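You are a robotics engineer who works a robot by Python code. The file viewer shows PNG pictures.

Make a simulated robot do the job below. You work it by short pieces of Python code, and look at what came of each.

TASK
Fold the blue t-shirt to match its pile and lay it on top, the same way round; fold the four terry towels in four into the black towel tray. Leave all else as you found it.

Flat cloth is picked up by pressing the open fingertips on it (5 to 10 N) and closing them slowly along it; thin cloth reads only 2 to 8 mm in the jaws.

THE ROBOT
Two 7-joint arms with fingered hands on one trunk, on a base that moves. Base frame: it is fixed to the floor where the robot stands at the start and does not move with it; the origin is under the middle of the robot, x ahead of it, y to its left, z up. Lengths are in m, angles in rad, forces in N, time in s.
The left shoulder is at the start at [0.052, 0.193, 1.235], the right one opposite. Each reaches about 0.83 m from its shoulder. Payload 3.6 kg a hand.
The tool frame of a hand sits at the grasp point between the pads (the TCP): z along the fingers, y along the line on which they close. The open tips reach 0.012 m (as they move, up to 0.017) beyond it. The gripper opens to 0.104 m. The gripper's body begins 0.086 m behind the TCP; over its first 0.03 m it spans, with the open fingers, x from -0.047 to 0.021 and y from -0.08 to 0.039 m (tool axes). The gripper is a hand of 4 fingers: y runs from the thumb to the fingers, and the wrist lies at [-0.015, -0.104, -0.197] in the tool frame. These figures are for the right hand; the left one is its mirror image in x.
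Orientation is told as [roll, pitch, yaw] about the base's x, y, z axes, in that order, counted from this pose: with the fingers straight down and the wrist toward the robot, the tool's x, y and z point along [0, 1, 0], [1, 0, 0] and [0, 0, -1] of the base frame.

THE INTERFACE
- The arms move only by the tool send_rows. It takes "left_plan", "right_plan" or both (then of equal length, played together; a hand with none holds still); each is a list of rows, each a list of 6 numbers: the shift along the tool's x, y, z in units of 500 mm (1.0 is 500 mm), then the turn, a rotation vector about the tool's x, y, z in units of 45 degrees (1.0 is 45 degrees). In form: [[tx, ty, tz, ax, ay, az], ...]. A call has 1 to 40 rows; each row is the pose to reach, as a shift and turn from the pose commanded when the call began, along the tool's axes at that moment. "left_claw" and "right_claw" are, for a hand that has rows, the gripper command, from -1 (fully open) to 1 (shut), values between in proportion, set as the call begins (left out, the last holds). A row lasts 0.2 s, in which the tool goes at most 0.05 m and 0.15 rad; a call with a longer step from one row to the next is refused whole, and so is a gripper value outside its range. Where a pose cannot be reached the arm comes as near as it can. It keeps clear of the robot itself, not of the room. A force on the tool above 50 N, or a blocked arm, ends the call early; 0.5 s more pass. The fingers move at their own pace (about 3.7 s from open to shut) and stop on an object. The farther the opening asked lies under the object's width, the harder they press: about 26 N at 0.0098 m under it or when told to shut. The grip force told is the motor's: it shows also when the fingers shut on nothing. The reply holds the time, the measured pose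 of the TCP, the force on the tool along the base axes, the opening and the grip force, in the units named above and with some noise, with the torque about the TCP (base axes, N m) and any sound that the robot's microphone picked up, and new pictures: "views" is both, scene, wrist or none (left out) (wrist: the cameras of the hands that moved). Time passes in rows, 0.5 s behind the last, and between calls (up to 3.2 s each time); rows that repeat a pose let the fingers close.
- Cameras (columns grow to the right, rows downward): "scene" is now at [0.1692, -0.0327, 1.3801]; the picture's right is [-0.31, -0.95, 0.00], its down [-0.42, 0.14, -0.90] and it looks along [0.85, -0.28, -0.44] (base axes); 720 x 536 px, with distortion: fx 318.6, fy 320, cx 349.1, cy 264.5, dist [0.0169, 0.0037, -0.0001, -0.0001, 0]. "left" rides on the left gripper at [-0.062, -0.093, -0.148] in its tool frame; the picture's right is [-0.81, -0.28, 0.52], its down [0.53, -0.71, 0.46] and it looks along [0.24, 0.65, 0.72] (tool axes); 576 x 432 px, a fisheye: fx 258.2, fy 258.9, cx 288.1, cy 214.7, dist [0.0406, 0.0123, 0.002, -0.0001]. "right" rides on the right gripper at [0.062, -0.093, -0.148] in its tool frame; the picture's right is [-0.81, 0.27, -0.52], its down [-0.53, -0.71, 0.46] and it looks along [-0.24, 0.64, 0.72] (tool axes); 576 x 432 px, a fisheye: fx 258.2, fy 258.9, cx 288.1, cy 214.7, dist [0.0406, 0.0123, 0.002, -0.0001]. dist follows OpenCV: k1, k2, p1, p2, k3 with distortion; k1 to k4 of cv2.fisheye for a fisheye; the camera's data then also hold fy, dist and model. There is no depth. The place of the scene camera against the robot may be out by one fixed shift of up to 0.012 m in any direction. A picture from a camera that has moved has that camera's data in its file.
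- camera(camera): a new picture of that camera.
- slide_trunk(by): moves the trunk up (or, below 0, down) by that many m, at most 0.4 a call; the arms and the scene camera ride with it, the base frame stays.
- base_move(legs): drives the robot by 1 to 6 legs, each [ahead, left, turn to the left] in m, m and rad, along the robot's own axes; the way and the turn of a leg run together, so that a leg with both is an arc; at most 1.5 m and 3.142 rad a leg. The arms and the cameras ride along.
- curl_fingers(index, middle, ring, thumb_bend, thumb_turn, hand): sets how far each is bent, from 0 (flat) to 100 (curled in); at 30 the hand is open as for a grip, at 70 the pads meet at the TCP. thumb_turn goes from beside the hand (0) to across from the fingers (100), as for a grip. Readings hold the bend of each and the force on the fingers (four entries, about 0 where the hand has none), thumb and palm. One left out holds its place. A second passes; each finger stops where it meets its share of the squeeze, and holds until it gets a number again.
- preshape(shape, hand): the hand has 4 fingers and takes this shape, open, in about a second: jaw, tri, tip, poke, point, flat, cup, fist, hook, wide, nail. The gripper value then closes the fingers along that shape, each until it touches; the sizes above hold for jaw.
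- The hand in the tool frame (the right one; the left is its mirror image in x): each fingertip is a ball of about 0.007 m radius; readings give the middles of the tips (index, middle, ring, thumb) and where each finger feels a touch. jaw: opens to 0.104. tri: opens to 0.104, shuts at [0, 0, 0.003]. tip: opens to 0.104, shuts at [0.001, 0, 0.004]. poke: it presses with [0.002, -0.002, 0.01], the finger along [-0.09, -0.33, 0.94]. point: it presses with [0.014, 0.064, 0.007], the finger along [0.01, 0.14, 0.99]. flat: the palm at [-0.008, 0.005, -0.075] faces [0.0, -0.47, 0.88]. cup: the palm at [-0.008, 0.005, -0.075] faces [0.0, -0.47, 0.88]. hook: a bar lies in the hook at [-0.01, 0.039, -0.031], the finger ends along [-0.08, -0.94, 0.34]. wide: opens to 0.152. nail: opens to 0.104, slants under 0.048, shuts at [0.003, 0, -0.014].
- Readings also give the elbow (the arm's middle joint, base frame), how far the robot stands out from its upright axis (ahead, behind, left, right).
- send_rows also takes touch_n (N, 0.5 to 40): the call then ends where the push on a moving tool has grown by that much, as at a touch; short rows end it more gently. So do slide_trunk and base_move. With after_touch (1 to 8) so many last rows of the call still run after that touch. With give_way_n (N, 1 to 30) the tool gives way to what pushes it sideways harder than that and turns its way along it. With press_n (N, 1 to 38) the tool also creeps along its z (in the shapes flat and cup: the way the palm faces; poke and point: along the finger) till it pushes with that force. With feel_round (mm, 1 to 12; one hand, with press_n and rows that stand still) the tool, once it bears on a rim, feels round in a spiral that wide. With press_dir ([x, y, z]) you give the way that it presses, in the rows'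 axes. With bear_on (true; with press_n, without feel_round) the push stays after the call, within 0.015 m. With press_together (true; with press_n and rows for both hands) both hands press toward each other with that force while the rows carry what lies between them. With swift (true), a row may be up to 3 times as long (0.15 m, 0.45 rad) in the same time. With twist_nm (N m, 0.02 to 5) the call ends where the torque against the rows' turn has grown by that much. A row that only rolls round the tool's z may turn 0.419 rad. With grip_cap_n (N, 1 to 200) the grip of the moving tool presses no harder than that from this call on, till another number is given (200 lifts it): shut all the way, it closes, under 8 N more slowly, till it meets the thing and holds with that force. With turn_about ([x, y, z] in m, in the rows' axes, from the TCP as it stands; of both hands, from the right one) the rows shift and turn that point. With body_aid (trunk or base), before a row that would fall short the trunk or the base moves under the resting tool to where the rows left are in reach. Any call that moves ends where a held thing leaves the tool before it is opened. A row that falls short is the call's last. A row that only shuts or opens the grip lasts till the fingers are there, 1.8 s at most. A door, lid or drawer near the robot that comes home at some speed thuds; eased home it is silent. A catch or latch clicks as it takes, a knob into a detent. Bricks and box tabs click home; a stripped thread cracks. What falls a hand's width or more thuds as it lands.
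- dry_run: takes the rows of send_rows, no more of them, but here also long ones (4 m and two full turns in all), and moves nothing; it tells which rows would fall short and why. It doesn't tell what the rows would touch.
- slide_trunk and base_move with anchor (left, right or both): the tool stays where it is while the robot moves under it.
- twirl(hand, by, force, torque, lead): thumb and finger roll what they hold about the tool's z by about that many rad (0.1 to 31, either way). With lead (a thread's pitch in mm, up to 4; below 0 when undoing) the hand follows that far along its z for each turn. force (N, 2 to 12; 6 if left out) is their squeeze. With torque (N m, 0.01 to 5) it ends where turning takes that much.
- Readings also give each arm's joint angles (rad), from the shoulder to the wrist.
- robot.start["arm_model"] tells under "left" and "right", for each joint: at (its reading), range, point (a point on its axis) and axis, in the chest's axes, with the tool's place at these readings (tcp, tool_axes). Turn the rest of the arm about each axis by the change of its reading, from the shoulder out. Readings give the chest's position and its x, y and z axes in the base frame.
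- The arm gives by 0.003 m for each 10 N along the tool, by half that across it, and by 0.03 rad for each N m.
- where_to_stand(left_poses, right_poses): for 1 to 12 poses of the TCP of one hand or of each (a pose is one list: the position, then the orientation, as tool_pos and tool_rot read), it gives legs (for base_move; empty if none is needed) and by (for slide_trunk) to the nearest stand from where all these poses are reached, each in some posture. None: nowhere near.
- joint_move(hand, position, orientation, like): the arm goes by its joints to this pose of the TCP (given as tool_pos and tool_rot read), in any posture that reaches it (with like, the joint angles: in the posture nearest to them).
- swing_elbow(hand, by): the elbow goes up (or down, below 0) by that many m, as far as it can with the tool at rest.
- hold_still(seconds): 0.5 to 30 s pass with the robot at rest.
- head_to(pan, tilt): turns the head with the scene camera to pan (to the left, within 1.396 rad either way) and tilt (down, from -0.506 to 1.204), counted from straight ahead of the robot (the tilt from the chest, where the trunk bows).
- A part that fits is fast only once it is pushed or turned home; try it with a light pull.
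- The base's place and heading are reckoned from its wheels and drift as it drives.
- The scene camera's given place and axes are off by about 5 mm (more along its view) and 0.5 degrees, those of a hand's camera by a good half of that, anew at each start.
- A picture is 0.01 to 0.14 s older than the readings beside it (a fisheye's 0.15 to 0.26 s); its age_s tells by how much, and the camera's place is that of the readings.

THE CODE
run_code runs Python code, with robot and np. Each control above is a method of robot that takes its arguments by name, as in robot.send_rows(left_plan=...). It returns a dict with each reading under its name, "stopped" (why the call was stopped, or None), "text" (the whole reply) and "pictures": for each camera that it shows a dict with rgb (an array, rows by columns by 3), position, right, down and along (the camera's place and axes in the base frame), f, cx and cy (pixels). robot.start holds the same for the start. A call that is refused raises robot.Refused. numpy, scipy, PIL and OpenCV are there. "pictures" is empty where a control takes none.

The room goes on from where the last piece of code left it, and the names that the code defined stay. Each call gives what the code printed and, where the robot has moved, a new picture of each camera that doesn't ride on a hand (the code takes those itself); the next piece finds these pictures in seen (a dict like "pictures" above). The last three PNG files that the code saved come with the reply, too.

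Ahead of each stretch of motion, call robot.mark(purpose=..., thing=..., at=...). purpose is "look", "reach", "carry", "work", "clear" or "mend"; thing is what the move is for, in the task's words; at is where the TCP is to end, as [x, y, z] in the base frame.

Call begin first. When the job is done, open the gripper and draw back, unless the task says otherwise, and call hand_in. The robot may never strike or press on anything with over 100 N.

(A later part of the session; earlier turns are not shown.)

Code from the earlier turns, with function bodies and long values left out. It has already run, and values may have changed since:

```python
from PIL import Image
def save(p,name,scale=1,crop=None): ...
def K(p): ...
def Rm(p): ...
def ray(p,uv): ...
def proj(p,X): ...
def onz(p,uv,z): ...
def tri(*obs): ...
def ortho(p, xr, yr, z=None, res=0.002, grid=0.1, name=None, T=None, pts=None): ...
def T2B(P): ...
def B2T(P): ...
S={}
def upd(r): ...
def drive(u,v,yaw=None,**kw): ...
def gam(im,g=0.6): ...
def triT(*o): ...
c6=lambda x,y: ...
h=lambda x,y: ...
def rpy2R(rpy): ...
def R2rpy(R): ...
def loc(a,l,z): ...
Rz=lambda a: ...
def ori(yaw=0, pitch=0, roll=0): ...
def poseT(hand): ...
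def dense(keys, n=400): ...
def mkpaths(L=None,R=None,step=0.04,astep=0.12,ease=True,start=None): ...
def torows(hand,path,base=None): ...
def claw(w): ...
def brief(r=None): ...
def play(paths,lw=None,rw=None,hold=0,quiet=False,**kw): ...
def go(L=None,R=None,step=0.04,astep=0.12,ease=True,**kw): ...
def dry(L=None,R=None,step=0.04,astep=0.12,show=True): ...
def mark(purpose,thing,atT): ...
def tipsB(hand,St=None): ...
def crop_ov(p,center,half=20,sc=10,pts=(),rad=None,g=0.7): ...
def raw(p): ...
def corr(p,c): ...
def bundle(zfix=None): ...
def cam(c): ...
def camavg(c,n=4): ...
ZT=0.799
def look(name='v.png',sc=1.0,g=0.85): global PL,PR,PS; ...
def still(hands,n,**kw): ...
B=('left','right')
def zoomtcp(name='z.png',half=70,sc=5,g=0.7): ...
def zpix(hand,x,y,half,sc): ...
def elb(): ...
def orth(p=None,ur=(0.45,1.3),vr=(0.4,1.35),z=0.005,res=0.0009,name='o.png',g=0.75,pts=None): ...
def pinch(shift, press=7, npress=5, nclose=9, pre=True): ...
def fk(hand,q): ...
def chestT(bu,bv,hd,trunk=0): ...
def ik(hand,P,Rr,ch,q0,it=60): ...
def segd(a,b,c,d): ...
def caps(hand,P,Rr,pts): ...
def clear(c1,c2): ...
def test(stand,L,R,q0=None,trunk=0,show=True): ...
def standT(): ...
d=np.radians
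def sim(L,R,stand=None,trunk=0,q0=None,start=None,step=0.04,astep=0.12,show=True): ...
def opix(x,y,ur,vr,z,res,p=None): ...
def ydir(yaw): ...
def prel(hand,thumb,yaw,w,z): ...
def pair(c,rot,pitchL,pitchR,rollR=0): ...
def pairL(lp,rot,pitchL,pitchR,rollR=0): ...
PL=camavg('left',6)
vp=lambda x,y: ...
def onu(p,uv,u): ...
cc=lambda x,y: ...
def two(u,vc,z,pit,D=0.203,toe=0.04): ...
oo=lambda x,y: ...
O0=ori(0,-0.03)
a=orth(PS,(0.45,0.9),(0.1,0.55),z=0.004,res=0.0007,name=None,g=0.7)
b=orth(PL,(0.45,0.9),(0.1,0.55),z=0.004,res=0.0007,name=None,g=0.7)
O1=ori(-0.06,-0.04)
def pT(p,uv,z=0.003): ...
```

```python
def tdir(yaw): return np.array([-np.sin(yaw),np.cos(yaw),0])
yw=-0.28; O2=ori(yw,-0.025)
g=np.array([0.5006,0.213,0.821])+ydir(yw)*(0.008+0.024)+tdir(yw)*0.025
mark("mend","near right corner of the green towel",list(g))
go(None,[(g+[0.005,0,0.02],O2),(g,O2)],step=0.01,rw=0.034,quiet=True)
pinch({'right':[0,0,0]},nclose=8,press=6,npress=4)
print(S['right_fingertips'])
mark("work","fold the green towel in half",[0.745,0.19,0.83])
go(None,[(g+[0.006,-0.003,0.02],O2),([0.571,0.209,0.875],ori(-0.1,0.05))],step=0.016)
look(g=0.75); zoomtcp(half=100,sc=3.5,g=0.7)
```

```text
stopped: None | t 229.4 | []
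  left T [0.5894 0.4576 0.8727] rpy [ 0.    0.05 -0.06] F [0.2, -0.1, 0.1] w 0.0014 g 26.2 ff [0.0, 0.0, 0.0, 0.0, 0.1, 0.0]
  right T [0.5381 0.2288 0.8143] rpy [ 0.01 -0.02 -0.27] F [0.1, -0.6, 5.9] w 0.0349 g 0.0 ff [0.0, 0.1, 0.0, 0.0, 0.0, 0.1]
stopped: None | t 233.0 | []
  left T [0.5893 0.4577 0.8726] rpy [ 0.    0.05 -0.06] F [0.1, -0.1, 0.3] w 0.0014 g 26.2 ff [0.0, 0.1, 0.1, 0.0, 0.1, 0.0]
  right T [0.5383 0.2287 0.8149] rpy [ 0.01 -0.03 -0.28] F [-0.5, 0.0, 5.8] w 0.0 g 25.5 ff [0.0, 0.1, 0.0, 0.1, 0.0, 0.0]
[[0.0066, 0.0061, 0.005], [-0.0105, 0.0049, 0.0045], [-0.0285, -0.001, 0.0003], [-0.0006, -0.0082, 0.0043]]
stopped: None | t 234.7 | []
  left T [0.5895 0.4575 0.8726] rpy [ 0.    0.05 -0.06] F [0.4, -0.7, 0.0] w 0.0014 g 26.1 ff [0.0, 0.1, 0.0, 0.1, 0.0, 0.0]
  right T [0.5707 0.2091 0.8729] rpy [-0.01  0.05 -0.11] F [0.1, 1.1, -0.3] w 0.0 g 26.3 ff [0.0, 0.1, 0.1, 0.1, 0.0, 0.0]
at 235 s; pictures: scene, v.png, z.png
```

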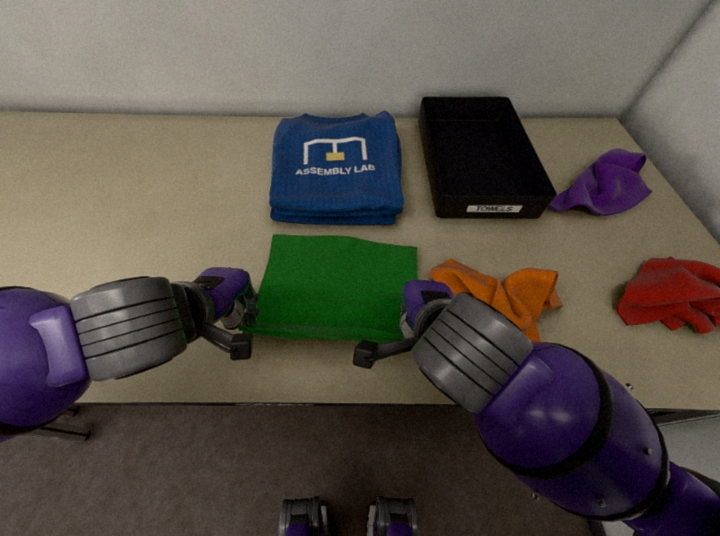

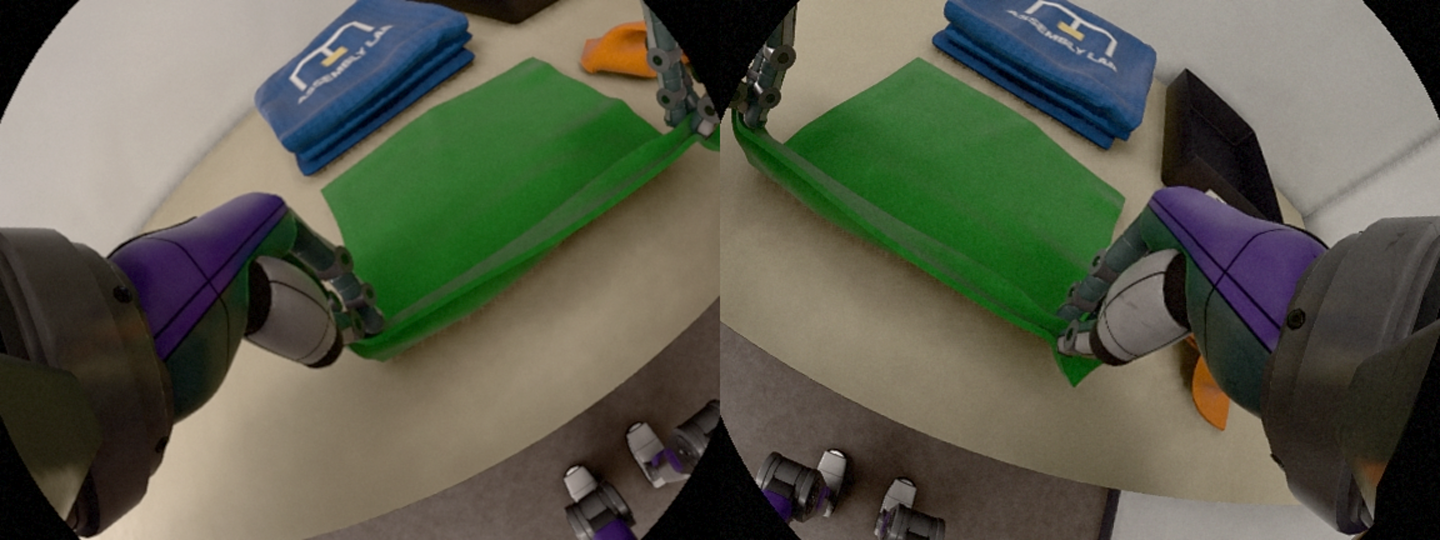

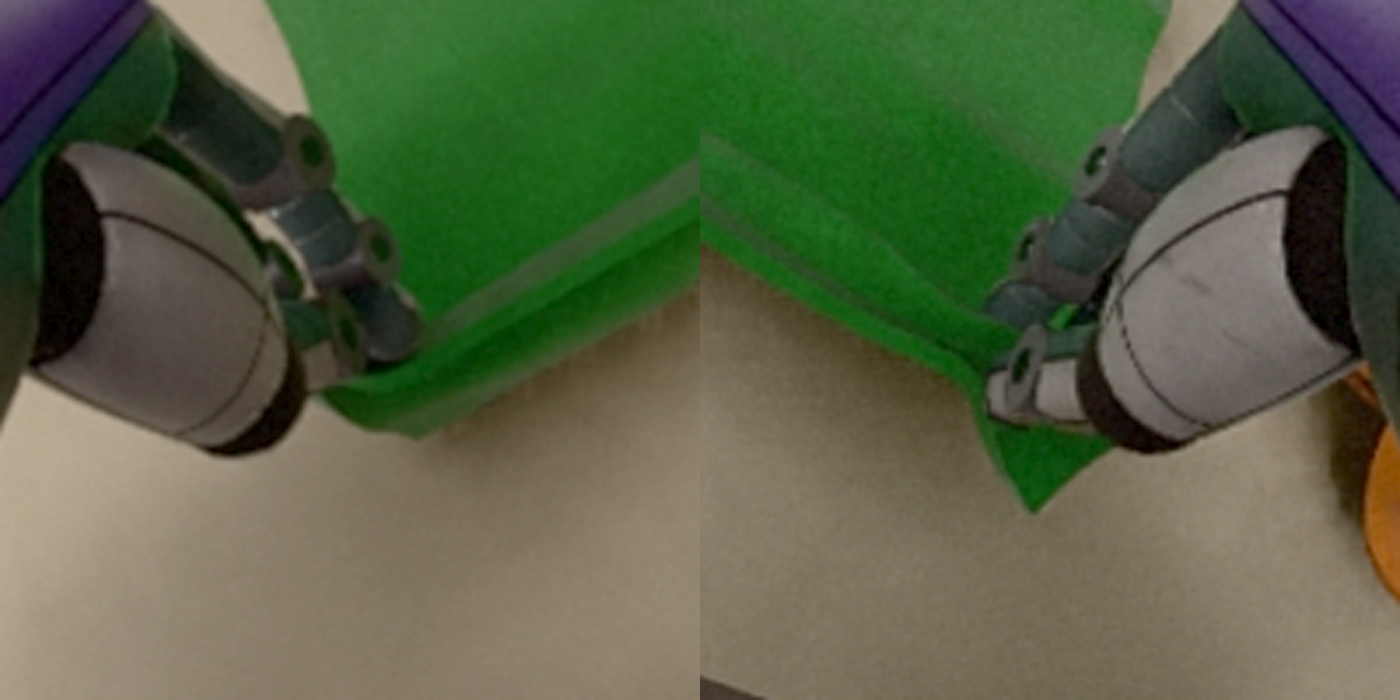

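```python
fl,fr=pT(PS,[(272,235),(417,247)]); print(fl,fr)
yw=np.arctan2(-(fl[0]-fr[0]),fl[1]-fr[1]); n,t_=ydir(yw),tdir(yw); print(yw)
el=fl-0.040*n-0.026*t_; er=fr-0.052*n+0.026*t_; el[2]=er[2]=0.828
def arc(e,back,z): return np.r_[(e-back*n)[:2],z]
L=[(arc(el,0.135,0.905),ori(yw,0.15)),(arc(el,0.08,0.905),ori(yw,0.3)),(arc(el,0.025,0.87),ori(yw,0.45)),(el,ori(yw,0.5))]
R=[(arc(er,0.12,0.895),ori(yw,0.15)),(arc(er,0.07,0.895),ori(yw,0.3)),(arc(er,0.022,0.865),ori(yw,0.45)),(er,ori(yw,0.5))]
t=dry(L,R,step=0.02)
if 'every row' in t:
    go(L,R,step=0.02)
    look(g=0.75); zoomtcp(half=100,sc=3.5,g=0.7)
    orth(PS,(0.55,0.9),(0.1,0.55),z=0.008,res=0.0006,name='o.png',g=0.7)
```

```text
[0.8147 0.4603 0.802 ] [0.7835 0.1592 0.802 ]
-0.1032284387061056
13 rows: every row is in reach
stopped: None | t 237.7 | []
  left T [0.7724 0.4396 0.8274] rpy [-0.    0.51 -0.1 ] F [0.3, -0.7, 0.2] w 0.0007 g 26.0 ff [0.0, 0.0, 0.0, 0.0, 0.0, 0.1]
  right T [0.7347 0.1908 0.8273] rpy [ 0.   0.5 -0.1] F [0.2, 0.8, 0.7] w 0.0 g 25.9 ff [0.1, 0.0, 0.0, 0.0, 0.0, 0.0]
at 238 s; pictures: scene, v.png, z.png, o.png
```

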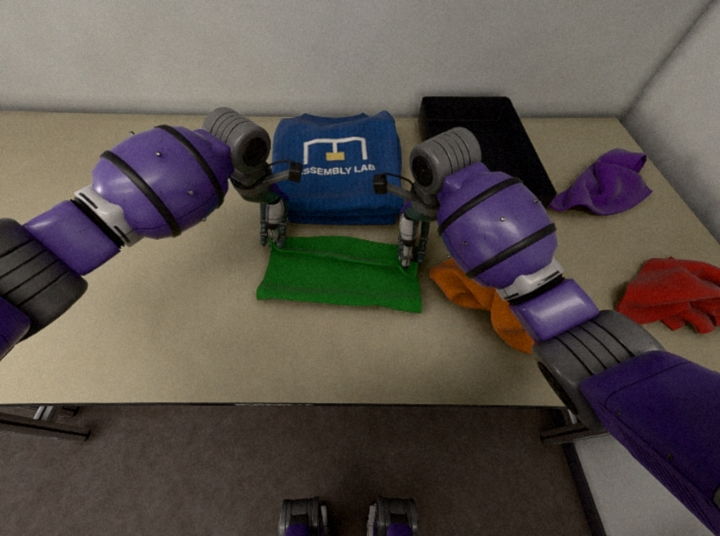

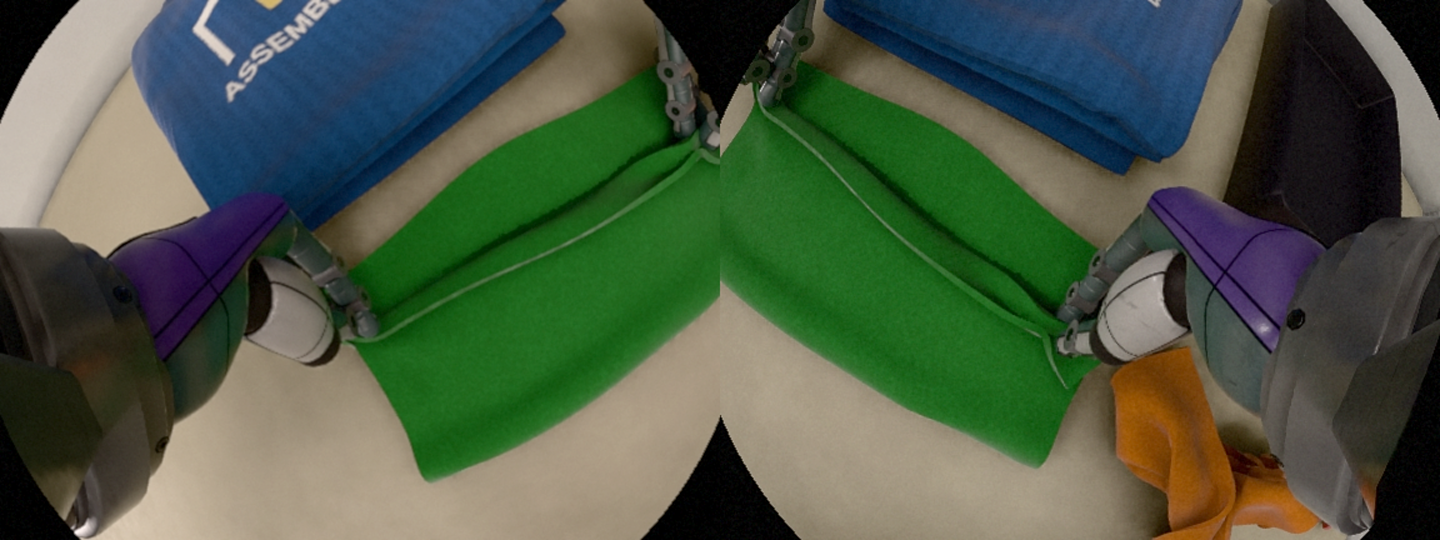

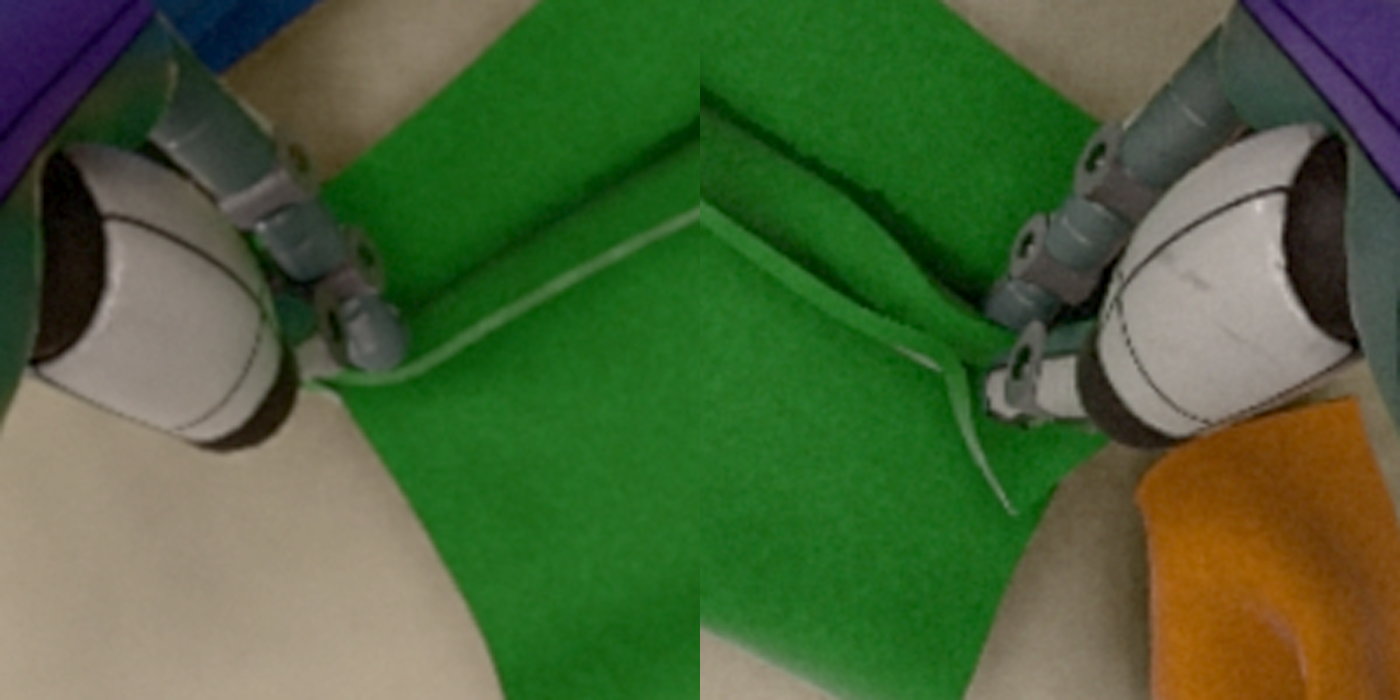

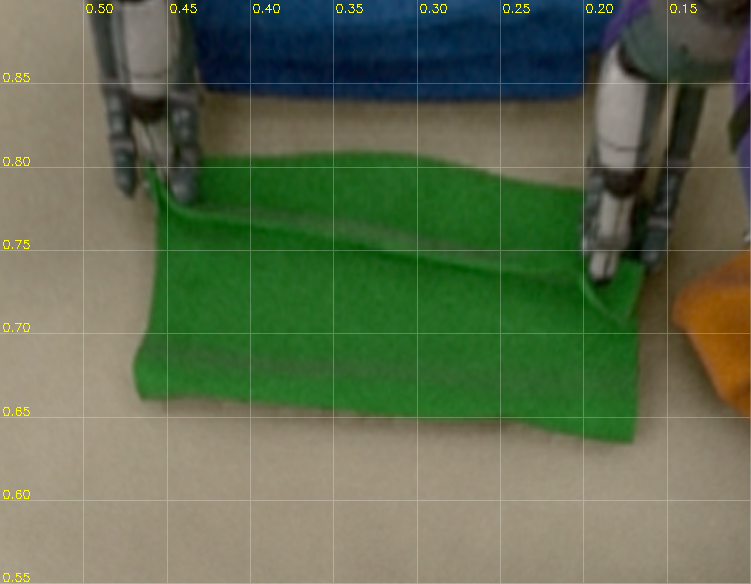

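```python
go([([0.79,0.445,0.825],ori(yw,0.25))],[([0.745,0.189,0.826],ori(yw,0.55))],step=0.008,quiet=True)
mark("clear","the green towel",[0.775,0.445,0.86])
pa=mkpaths([([0.783,0.445,0.826],ori(yw,0.2)),([0.778,0.445,0.84],ori(yw,0.1)),([0.77,0.445,0.86],ori(yw,0.0))],[([0.75,0.189,0.828],ori(yw,0.5)),([0.752,0.189,0.84],ori(yw,0.25)),([0.745,0.189,0.855],ori(yw,-0.1))],step=0.008)
pa={k:[poseT(k)]*3+v for k,v in pa.items()}
play(pa,lw=0.03,rw=0.034)
look(g=0.75); zoomtcp(half=100,sc=3.5,g=0.7)
orth(PS,(0.55,0.9),(0.1,0.55),z=0.008,res=0.0006,name='o.png',g=0.7)
```

```text
stopped: None | t 242.6 | []
  left T [0.771  0.4464 0.8598] rpy [ 0.   0.  -0.1] F [0.3, -0.1, 0.3] w 0.0284 g 0.1 ff [0.0, 0.0, 0.1, 0.0, 0.0, 0.1]
  right T [0.7448 0.1881 0.8545] rpy [ 0.  -0.1 -0.1] F [0.4, 0.2, -0.2] w 0.0356 g 0.0 ff [0.1, 0.1, 0.1, 0.0, 0.0, 0.0]
at 243 s; pictures: scene, v.png, z.png, o.png
```

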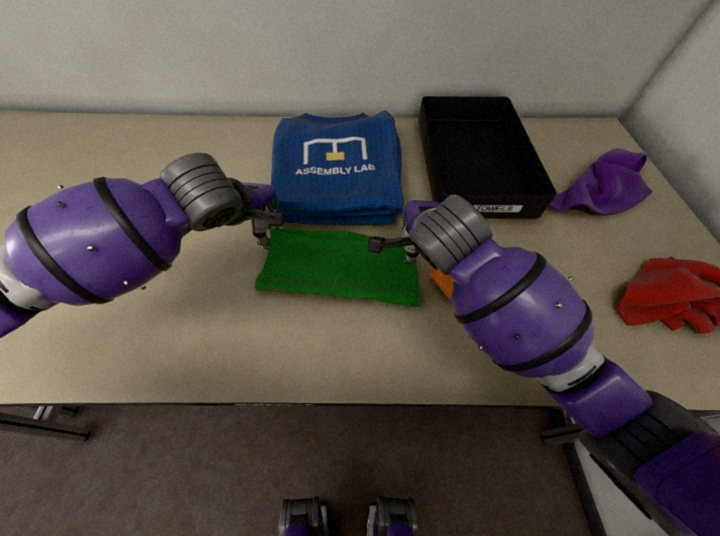

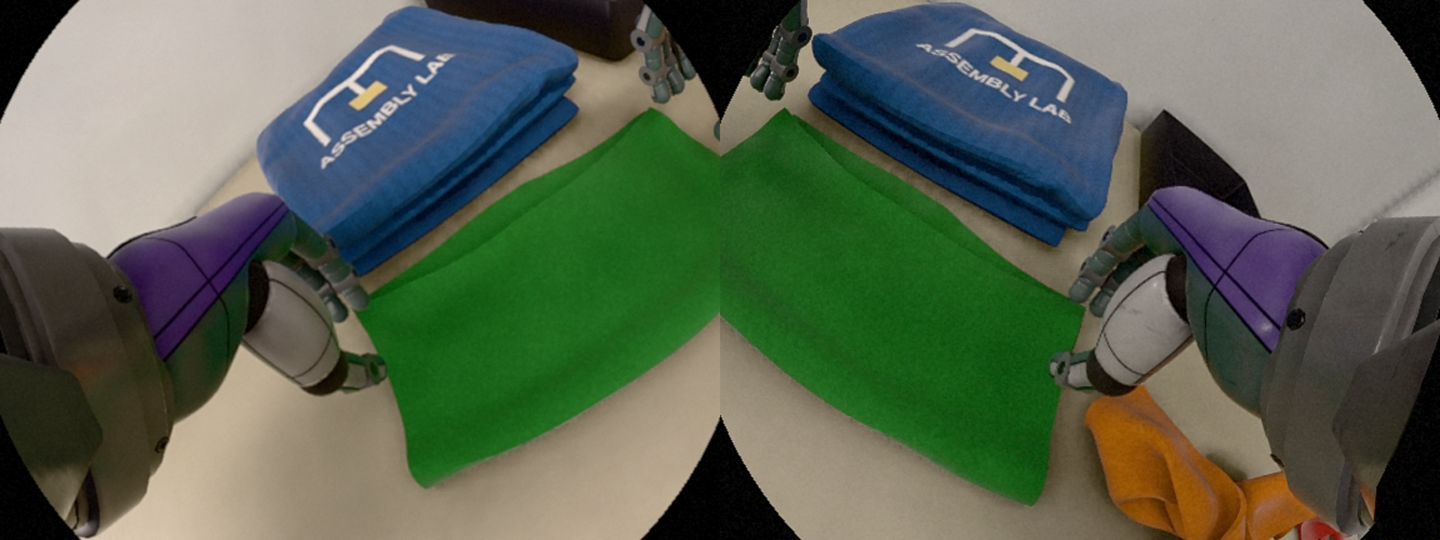

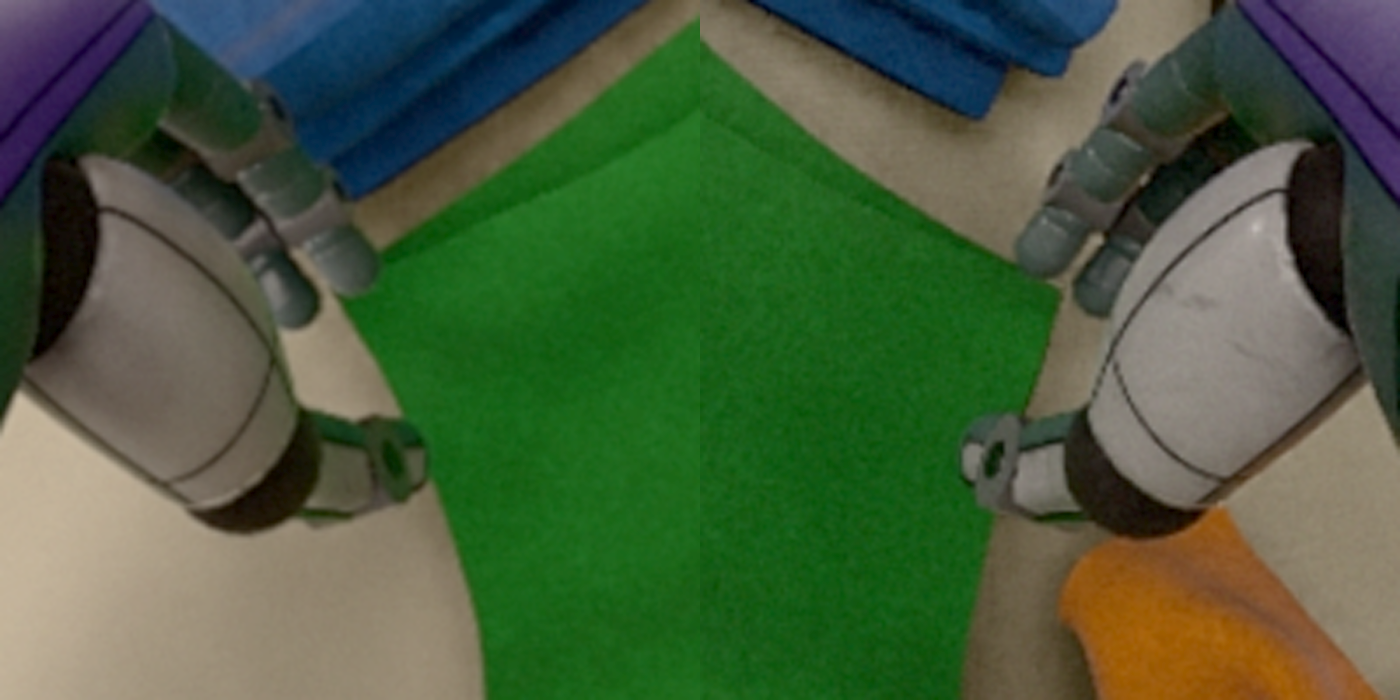

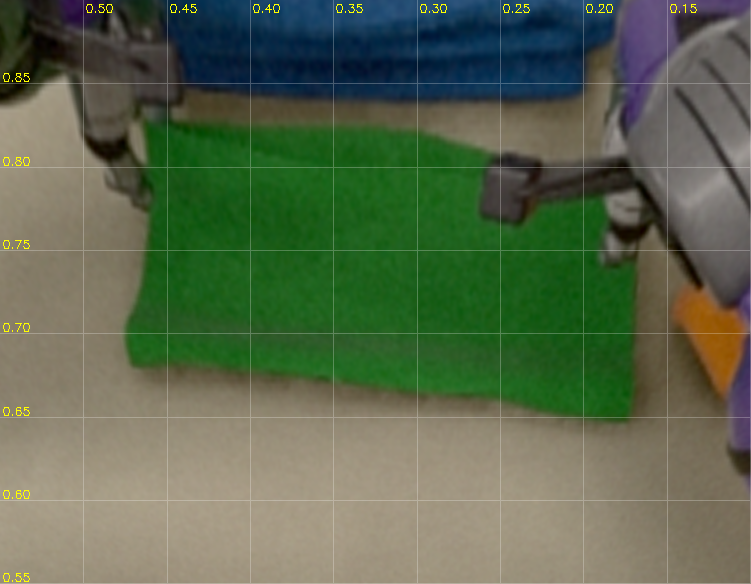

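```python
ya=d(-96); a_=ydir(ya)
g=np.array([0.752,0.462,0.824])+0.036*a_
OA=ori(ya,-0.025)
L=[([0.757,0.435,0.86],ori(d(-60),-0.02)),(g+[0,0,0.022],OA),(g,OA)]
R=[([0.72,0.12,0.90],ori(d(30),-0.1)),([0.70,0.07,0.92],ori(d(55),-0.1)),([0.70,0.065,0.92],ori(d(60),-0.1))]
sim(L,R); t=dry(L,R)
if 'every row' in t:
    mark("reach","left end of the halved green towel",list(g))
    go(L,R,step=0.025,lw=0.04,rw=0.04); elb()
    pinch({'left':[0,0,0]},nclose=9,press=7,npress=5); print(S['left_fingertips'])
    mark("work","fold the green towel in four",[0.728,0.23,0.84])
    p=poseT('left')[0]
    go([(p+0.004*a_+[0,0,0.025],OA),(p+0.022*a_+[0,0,0.058],ori(ya,0.08))],None,step=0.015)
    look(g=0.75); zoomtcp(half=100,sc=3.5,g=0.7)
```

```text
sim: max err [0. 0.] min clear 0.106 min elbow z [1.0644 0.962 ] q end [ 1.3  0.7 -1.2  1.3  1.8 -1.1 -1.3] [ 0.7  1.1 -0.5  1.9  1.6 -1.  -0.6]
15 rows: every row is in reach
stopped: None | t 246.1 | []
  left T [0.7481 0.4266 0.8233] rpy [ 0.   -0.03 -1.67] F [-0.1, -0.1, 0.3] w 0.0364 g 0.1 ff [0.0, 0.0, 0.0, 0.0, 0.0, 0.0]
  right T [0.7008 0.0647 0.921 ] rpy [-0.   -0.1   1.05] F [0.2, 0.0, -0.2] w 0.0421 g 0.1 ff [0.0, 0.0, 0.0, 0.0, 0.0, 0.1]
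  elbows T [0.5204 0.657  1.083 ] [ 0.3845 -0.1585  1.09  ]
stopped: None | t 247.6 | []
  left T [0.7487 0.4264 0.8166] rpy [ 0.01 -0.03 -1.67] F [-0.3, -0.2, 4.8] w 0.0407 g 5.7 ff [0.0, 0.0, 0.0, 0.1, 0.0, 0.0]
  right T [0.7003 0.0648 0.9208] rpy [ 0.   -0.1   1.05] F [0.1, 0.1, -0.3] w 0.0421 g 0.1 ff [0.1, 0.0, 0.0, 0.0, 0.1, 0.0]
stopped: None | t 250.5 | []
  left T [0.7487 0.4251 0.8169] rpy [ 0.01 -0.03 -1.67] F [0.7, -0.7, 5.8] w 0.0104 g 26.3 ff [0.1, 0.1, 0.0, 0.1, 0.0, 0.0]
  right T [0.7004 0.0647 0.9209] rpy [ 0.   -0.1   1.05] F [0.2, 0.1, -0.3] w 0.0421 g 0.0 ff [0.1, 0.0, 0.0, 0.0, 0.0, 0.0]
[[-0.0059, 0.0141, 0.0043], [0.011, 0.0129, 0.0035], [0.0273, 0.0075, 0.001], [-0.0027, -0.0051, 0.0004]]
stopped: None | t 252.1 | []
  left T [0.7455 0.4042 0.8711] rpy [-0.01  0.09 -1.68] F [0.2, -0.5, -0.1] w 0.009 g 25.8 ff [0.0, 0.0, 0.0, 0.0, 0.0, 0.1]
  right T [0.7006 0.0649 0.921 ] rpy [ 0.   -0.1   1.05] F [0.3, 0.2, -0.1] w 0.0421 g 0.1 ff [0.0, 0.0, 0.0, 0.1, 0.1, 0.0]
at 252 s; pictures: scene, v.png, z.png
```

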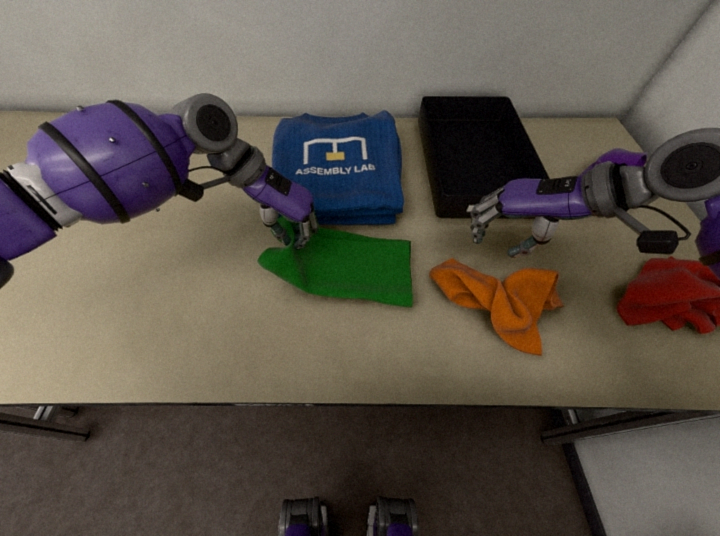

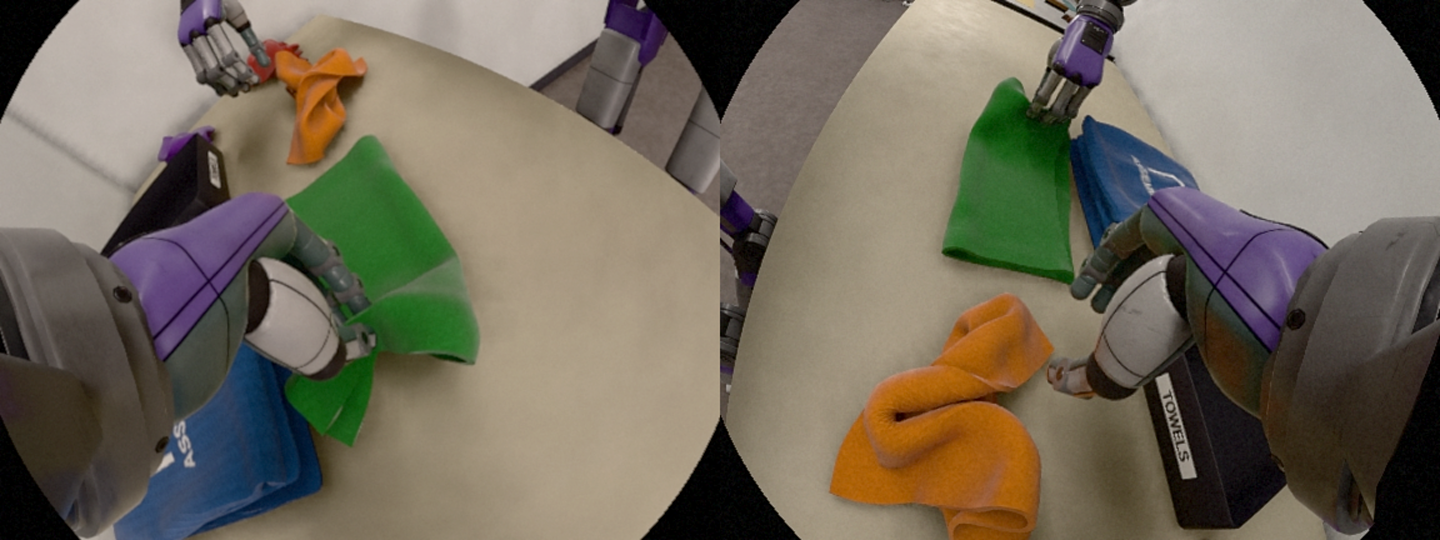

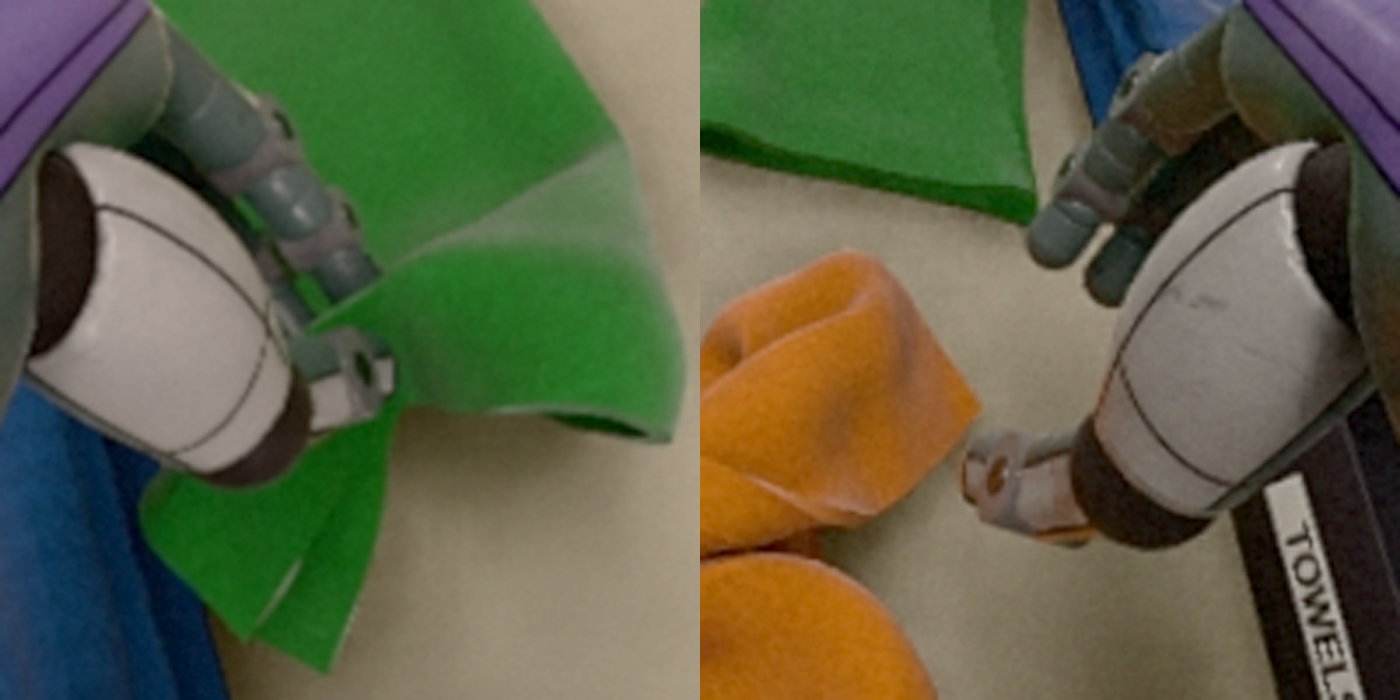

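```python
e1,e2=pT(PS,[(411,240),(413,306)],0.008); print(e1,e2)
ec=(e1+e2)/2; ec[2]=0.838
end=ec-0.058*a_
def arc2(back,z): return np.r_[(end-back*a_)[:2],z]
L=[(arc2(0.125,0.905),ori(ya,0.25)),(arc2(0.07,0.91),ori(ya,0.45)),(arc2(0.02,0.88),ori(ya,0.65)),(end,ori(ya,0.75))]
sim(L,None); t=dry(L,None,step=0.02)
if 'every row' in t:
    go(L,None,step=0.018)
    look(g=0.75); zoomtcp(half=100,sc=3.5,g=0.7)
    orth(PS,(0.55,0.9),(0.1,0.55),z=0.012,res=0.0006,name='o.png',g=0.7)
```

```text
[0.7975 0.1709 0.807 ] [0.6476 0.1837 0.807 ]
sim: max err [0.0001 0.    ] min clear 0.034 min elbow z [1.1136 1.0952] q end [ 1.6 -0.1 -1.6  1.   1.2 -1.5 -0.5] [ 0.7  1.1 -0.4  1.9  1.5 -1.  -0.6]
12 rows: every row is in reach
stopped: None | t 255.7 | []
  left T [0.7295 0.2353 0.8391] rpy [ 0.01  0.75 -1.67] F [-0.4, -2.5, 1.2] w 0.0029 g 25.5 ff [0.0, 0.1, 0.1, 0.1, 0.0, 0.0]
  right T [0.7006 0.0648 0.921 ] rpy [ 0.   -0.1   1.05] F [0.1, 0.3, -0.2] w 0.0421 g 0.0 ff [0.1, 0.1, 0.0, 0.1, 0.1, 0.0]
at 256 s; pictures: scene, v.png, z.png, o.png
```

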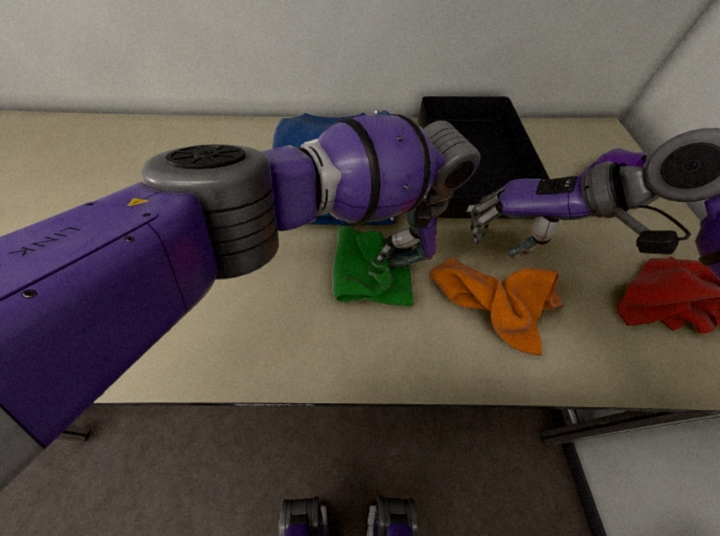

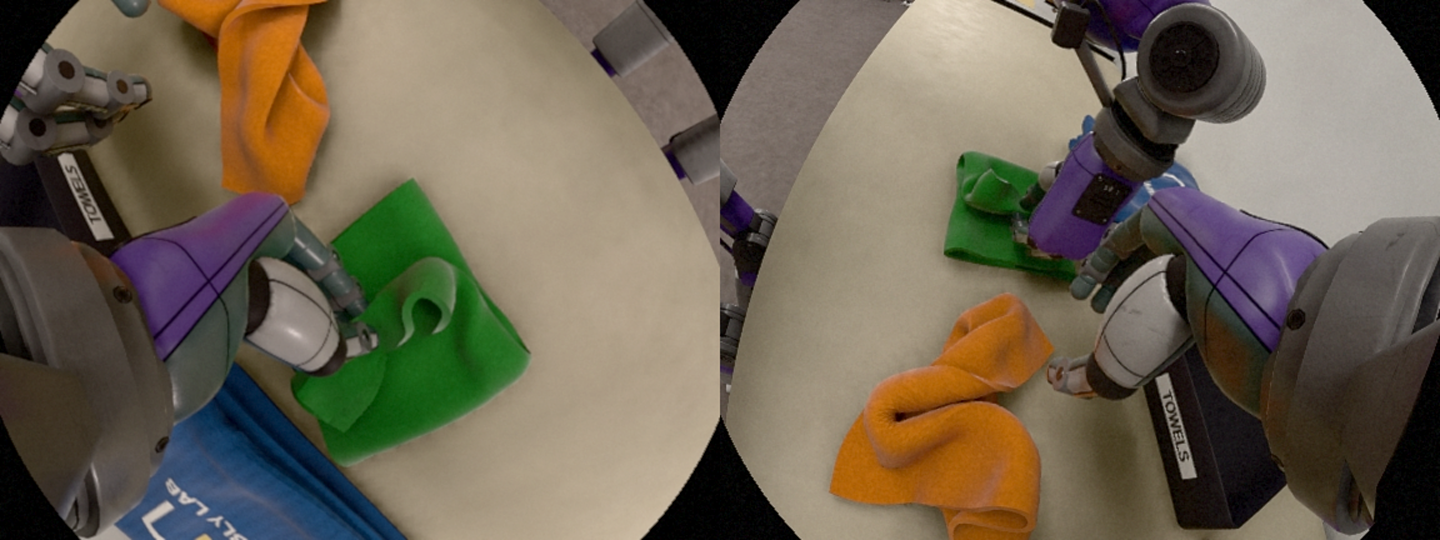

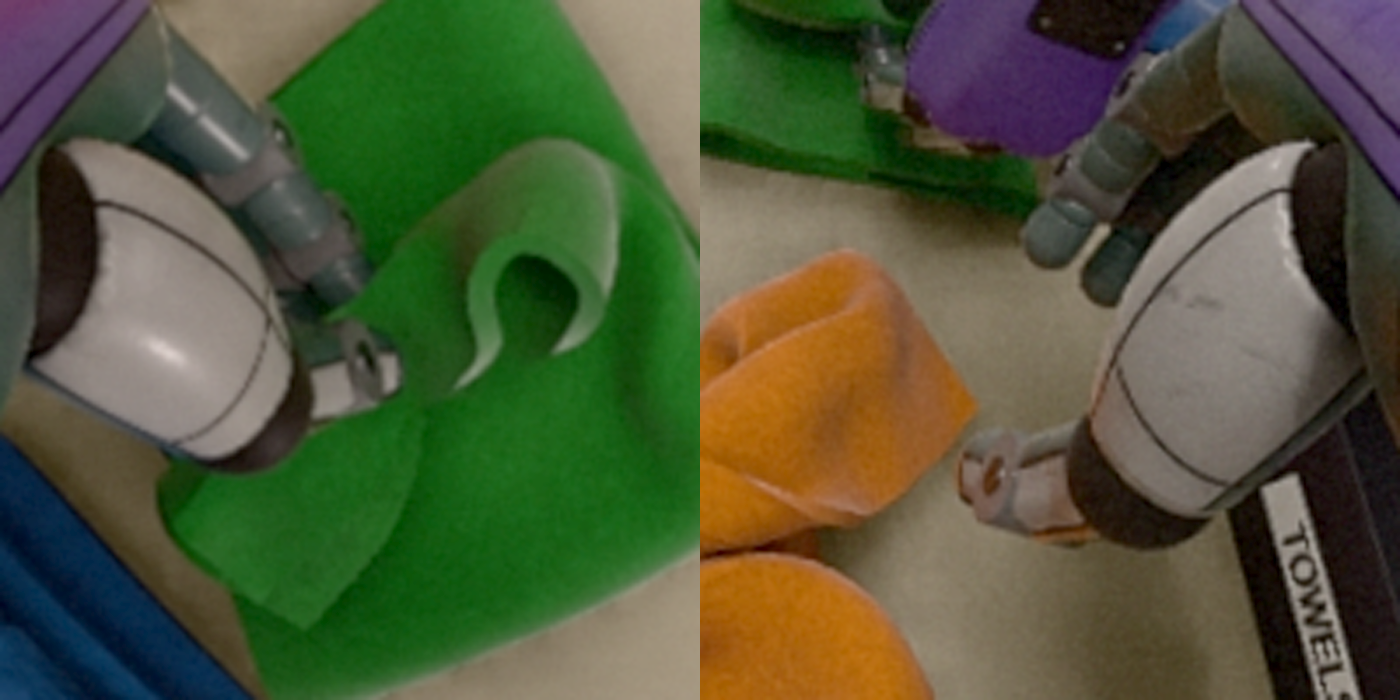

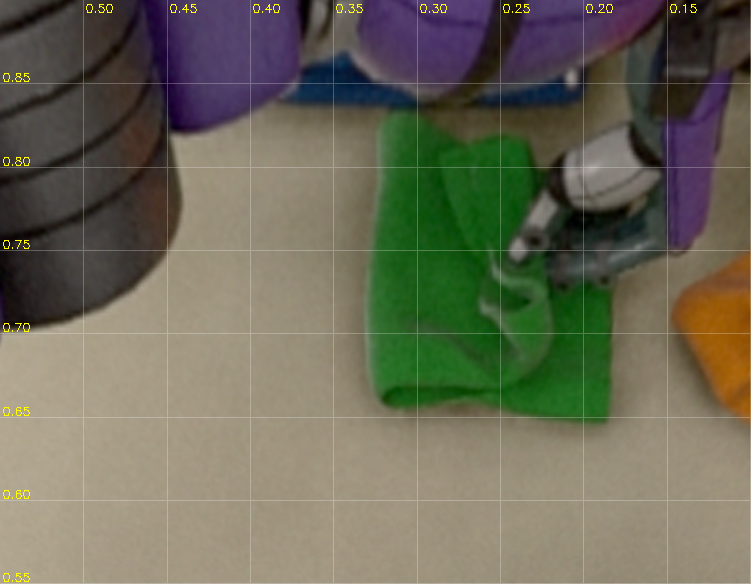

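```python
mark("clear","the green towel",[0.73,0.22,0.87])
p=poseT('left')[0]
pa=mkpaths([(p+0.012*a_+[0,0,0.008],ori(ya,0.7)),(p+0.03*a_+[0,0,0.028],ori(ya,0.5))],None,step=0.008)
pa={k:[poseT(k)]*3+v for k,v in pa.items()}
play(pa,lw=0.04)
look(g=0.75); zoomtcp(half=100,sc=3.5,g=0.7)
orth(PS,(0.55,0.9),(0.1,0.55),z=0.012,res=0.0006,name='o.png',g=0.7)
```

```text
stopped: None | t 258.8 | []
  left T [0.7265 0.205  0.8664] rpy [-0.    0.5  -1.67] F [-0.1, -1.7, 0.5] w 0.0414 g 0.0 ff [0.0, 0.1, 0.1, 0.0, 0.1, 0.0]
  right T [0.7007 0.0648 0.9208] rpy [ 0.   -0.1   1.05] F [0.5, 0.0, -0.2] w 0.0421 g 0.1 ff [0.0, 0.1, 0.0, 0.0, 0.0, 0.1]
at 259 s; pictures: scene, v.png, z.png, o.png
```

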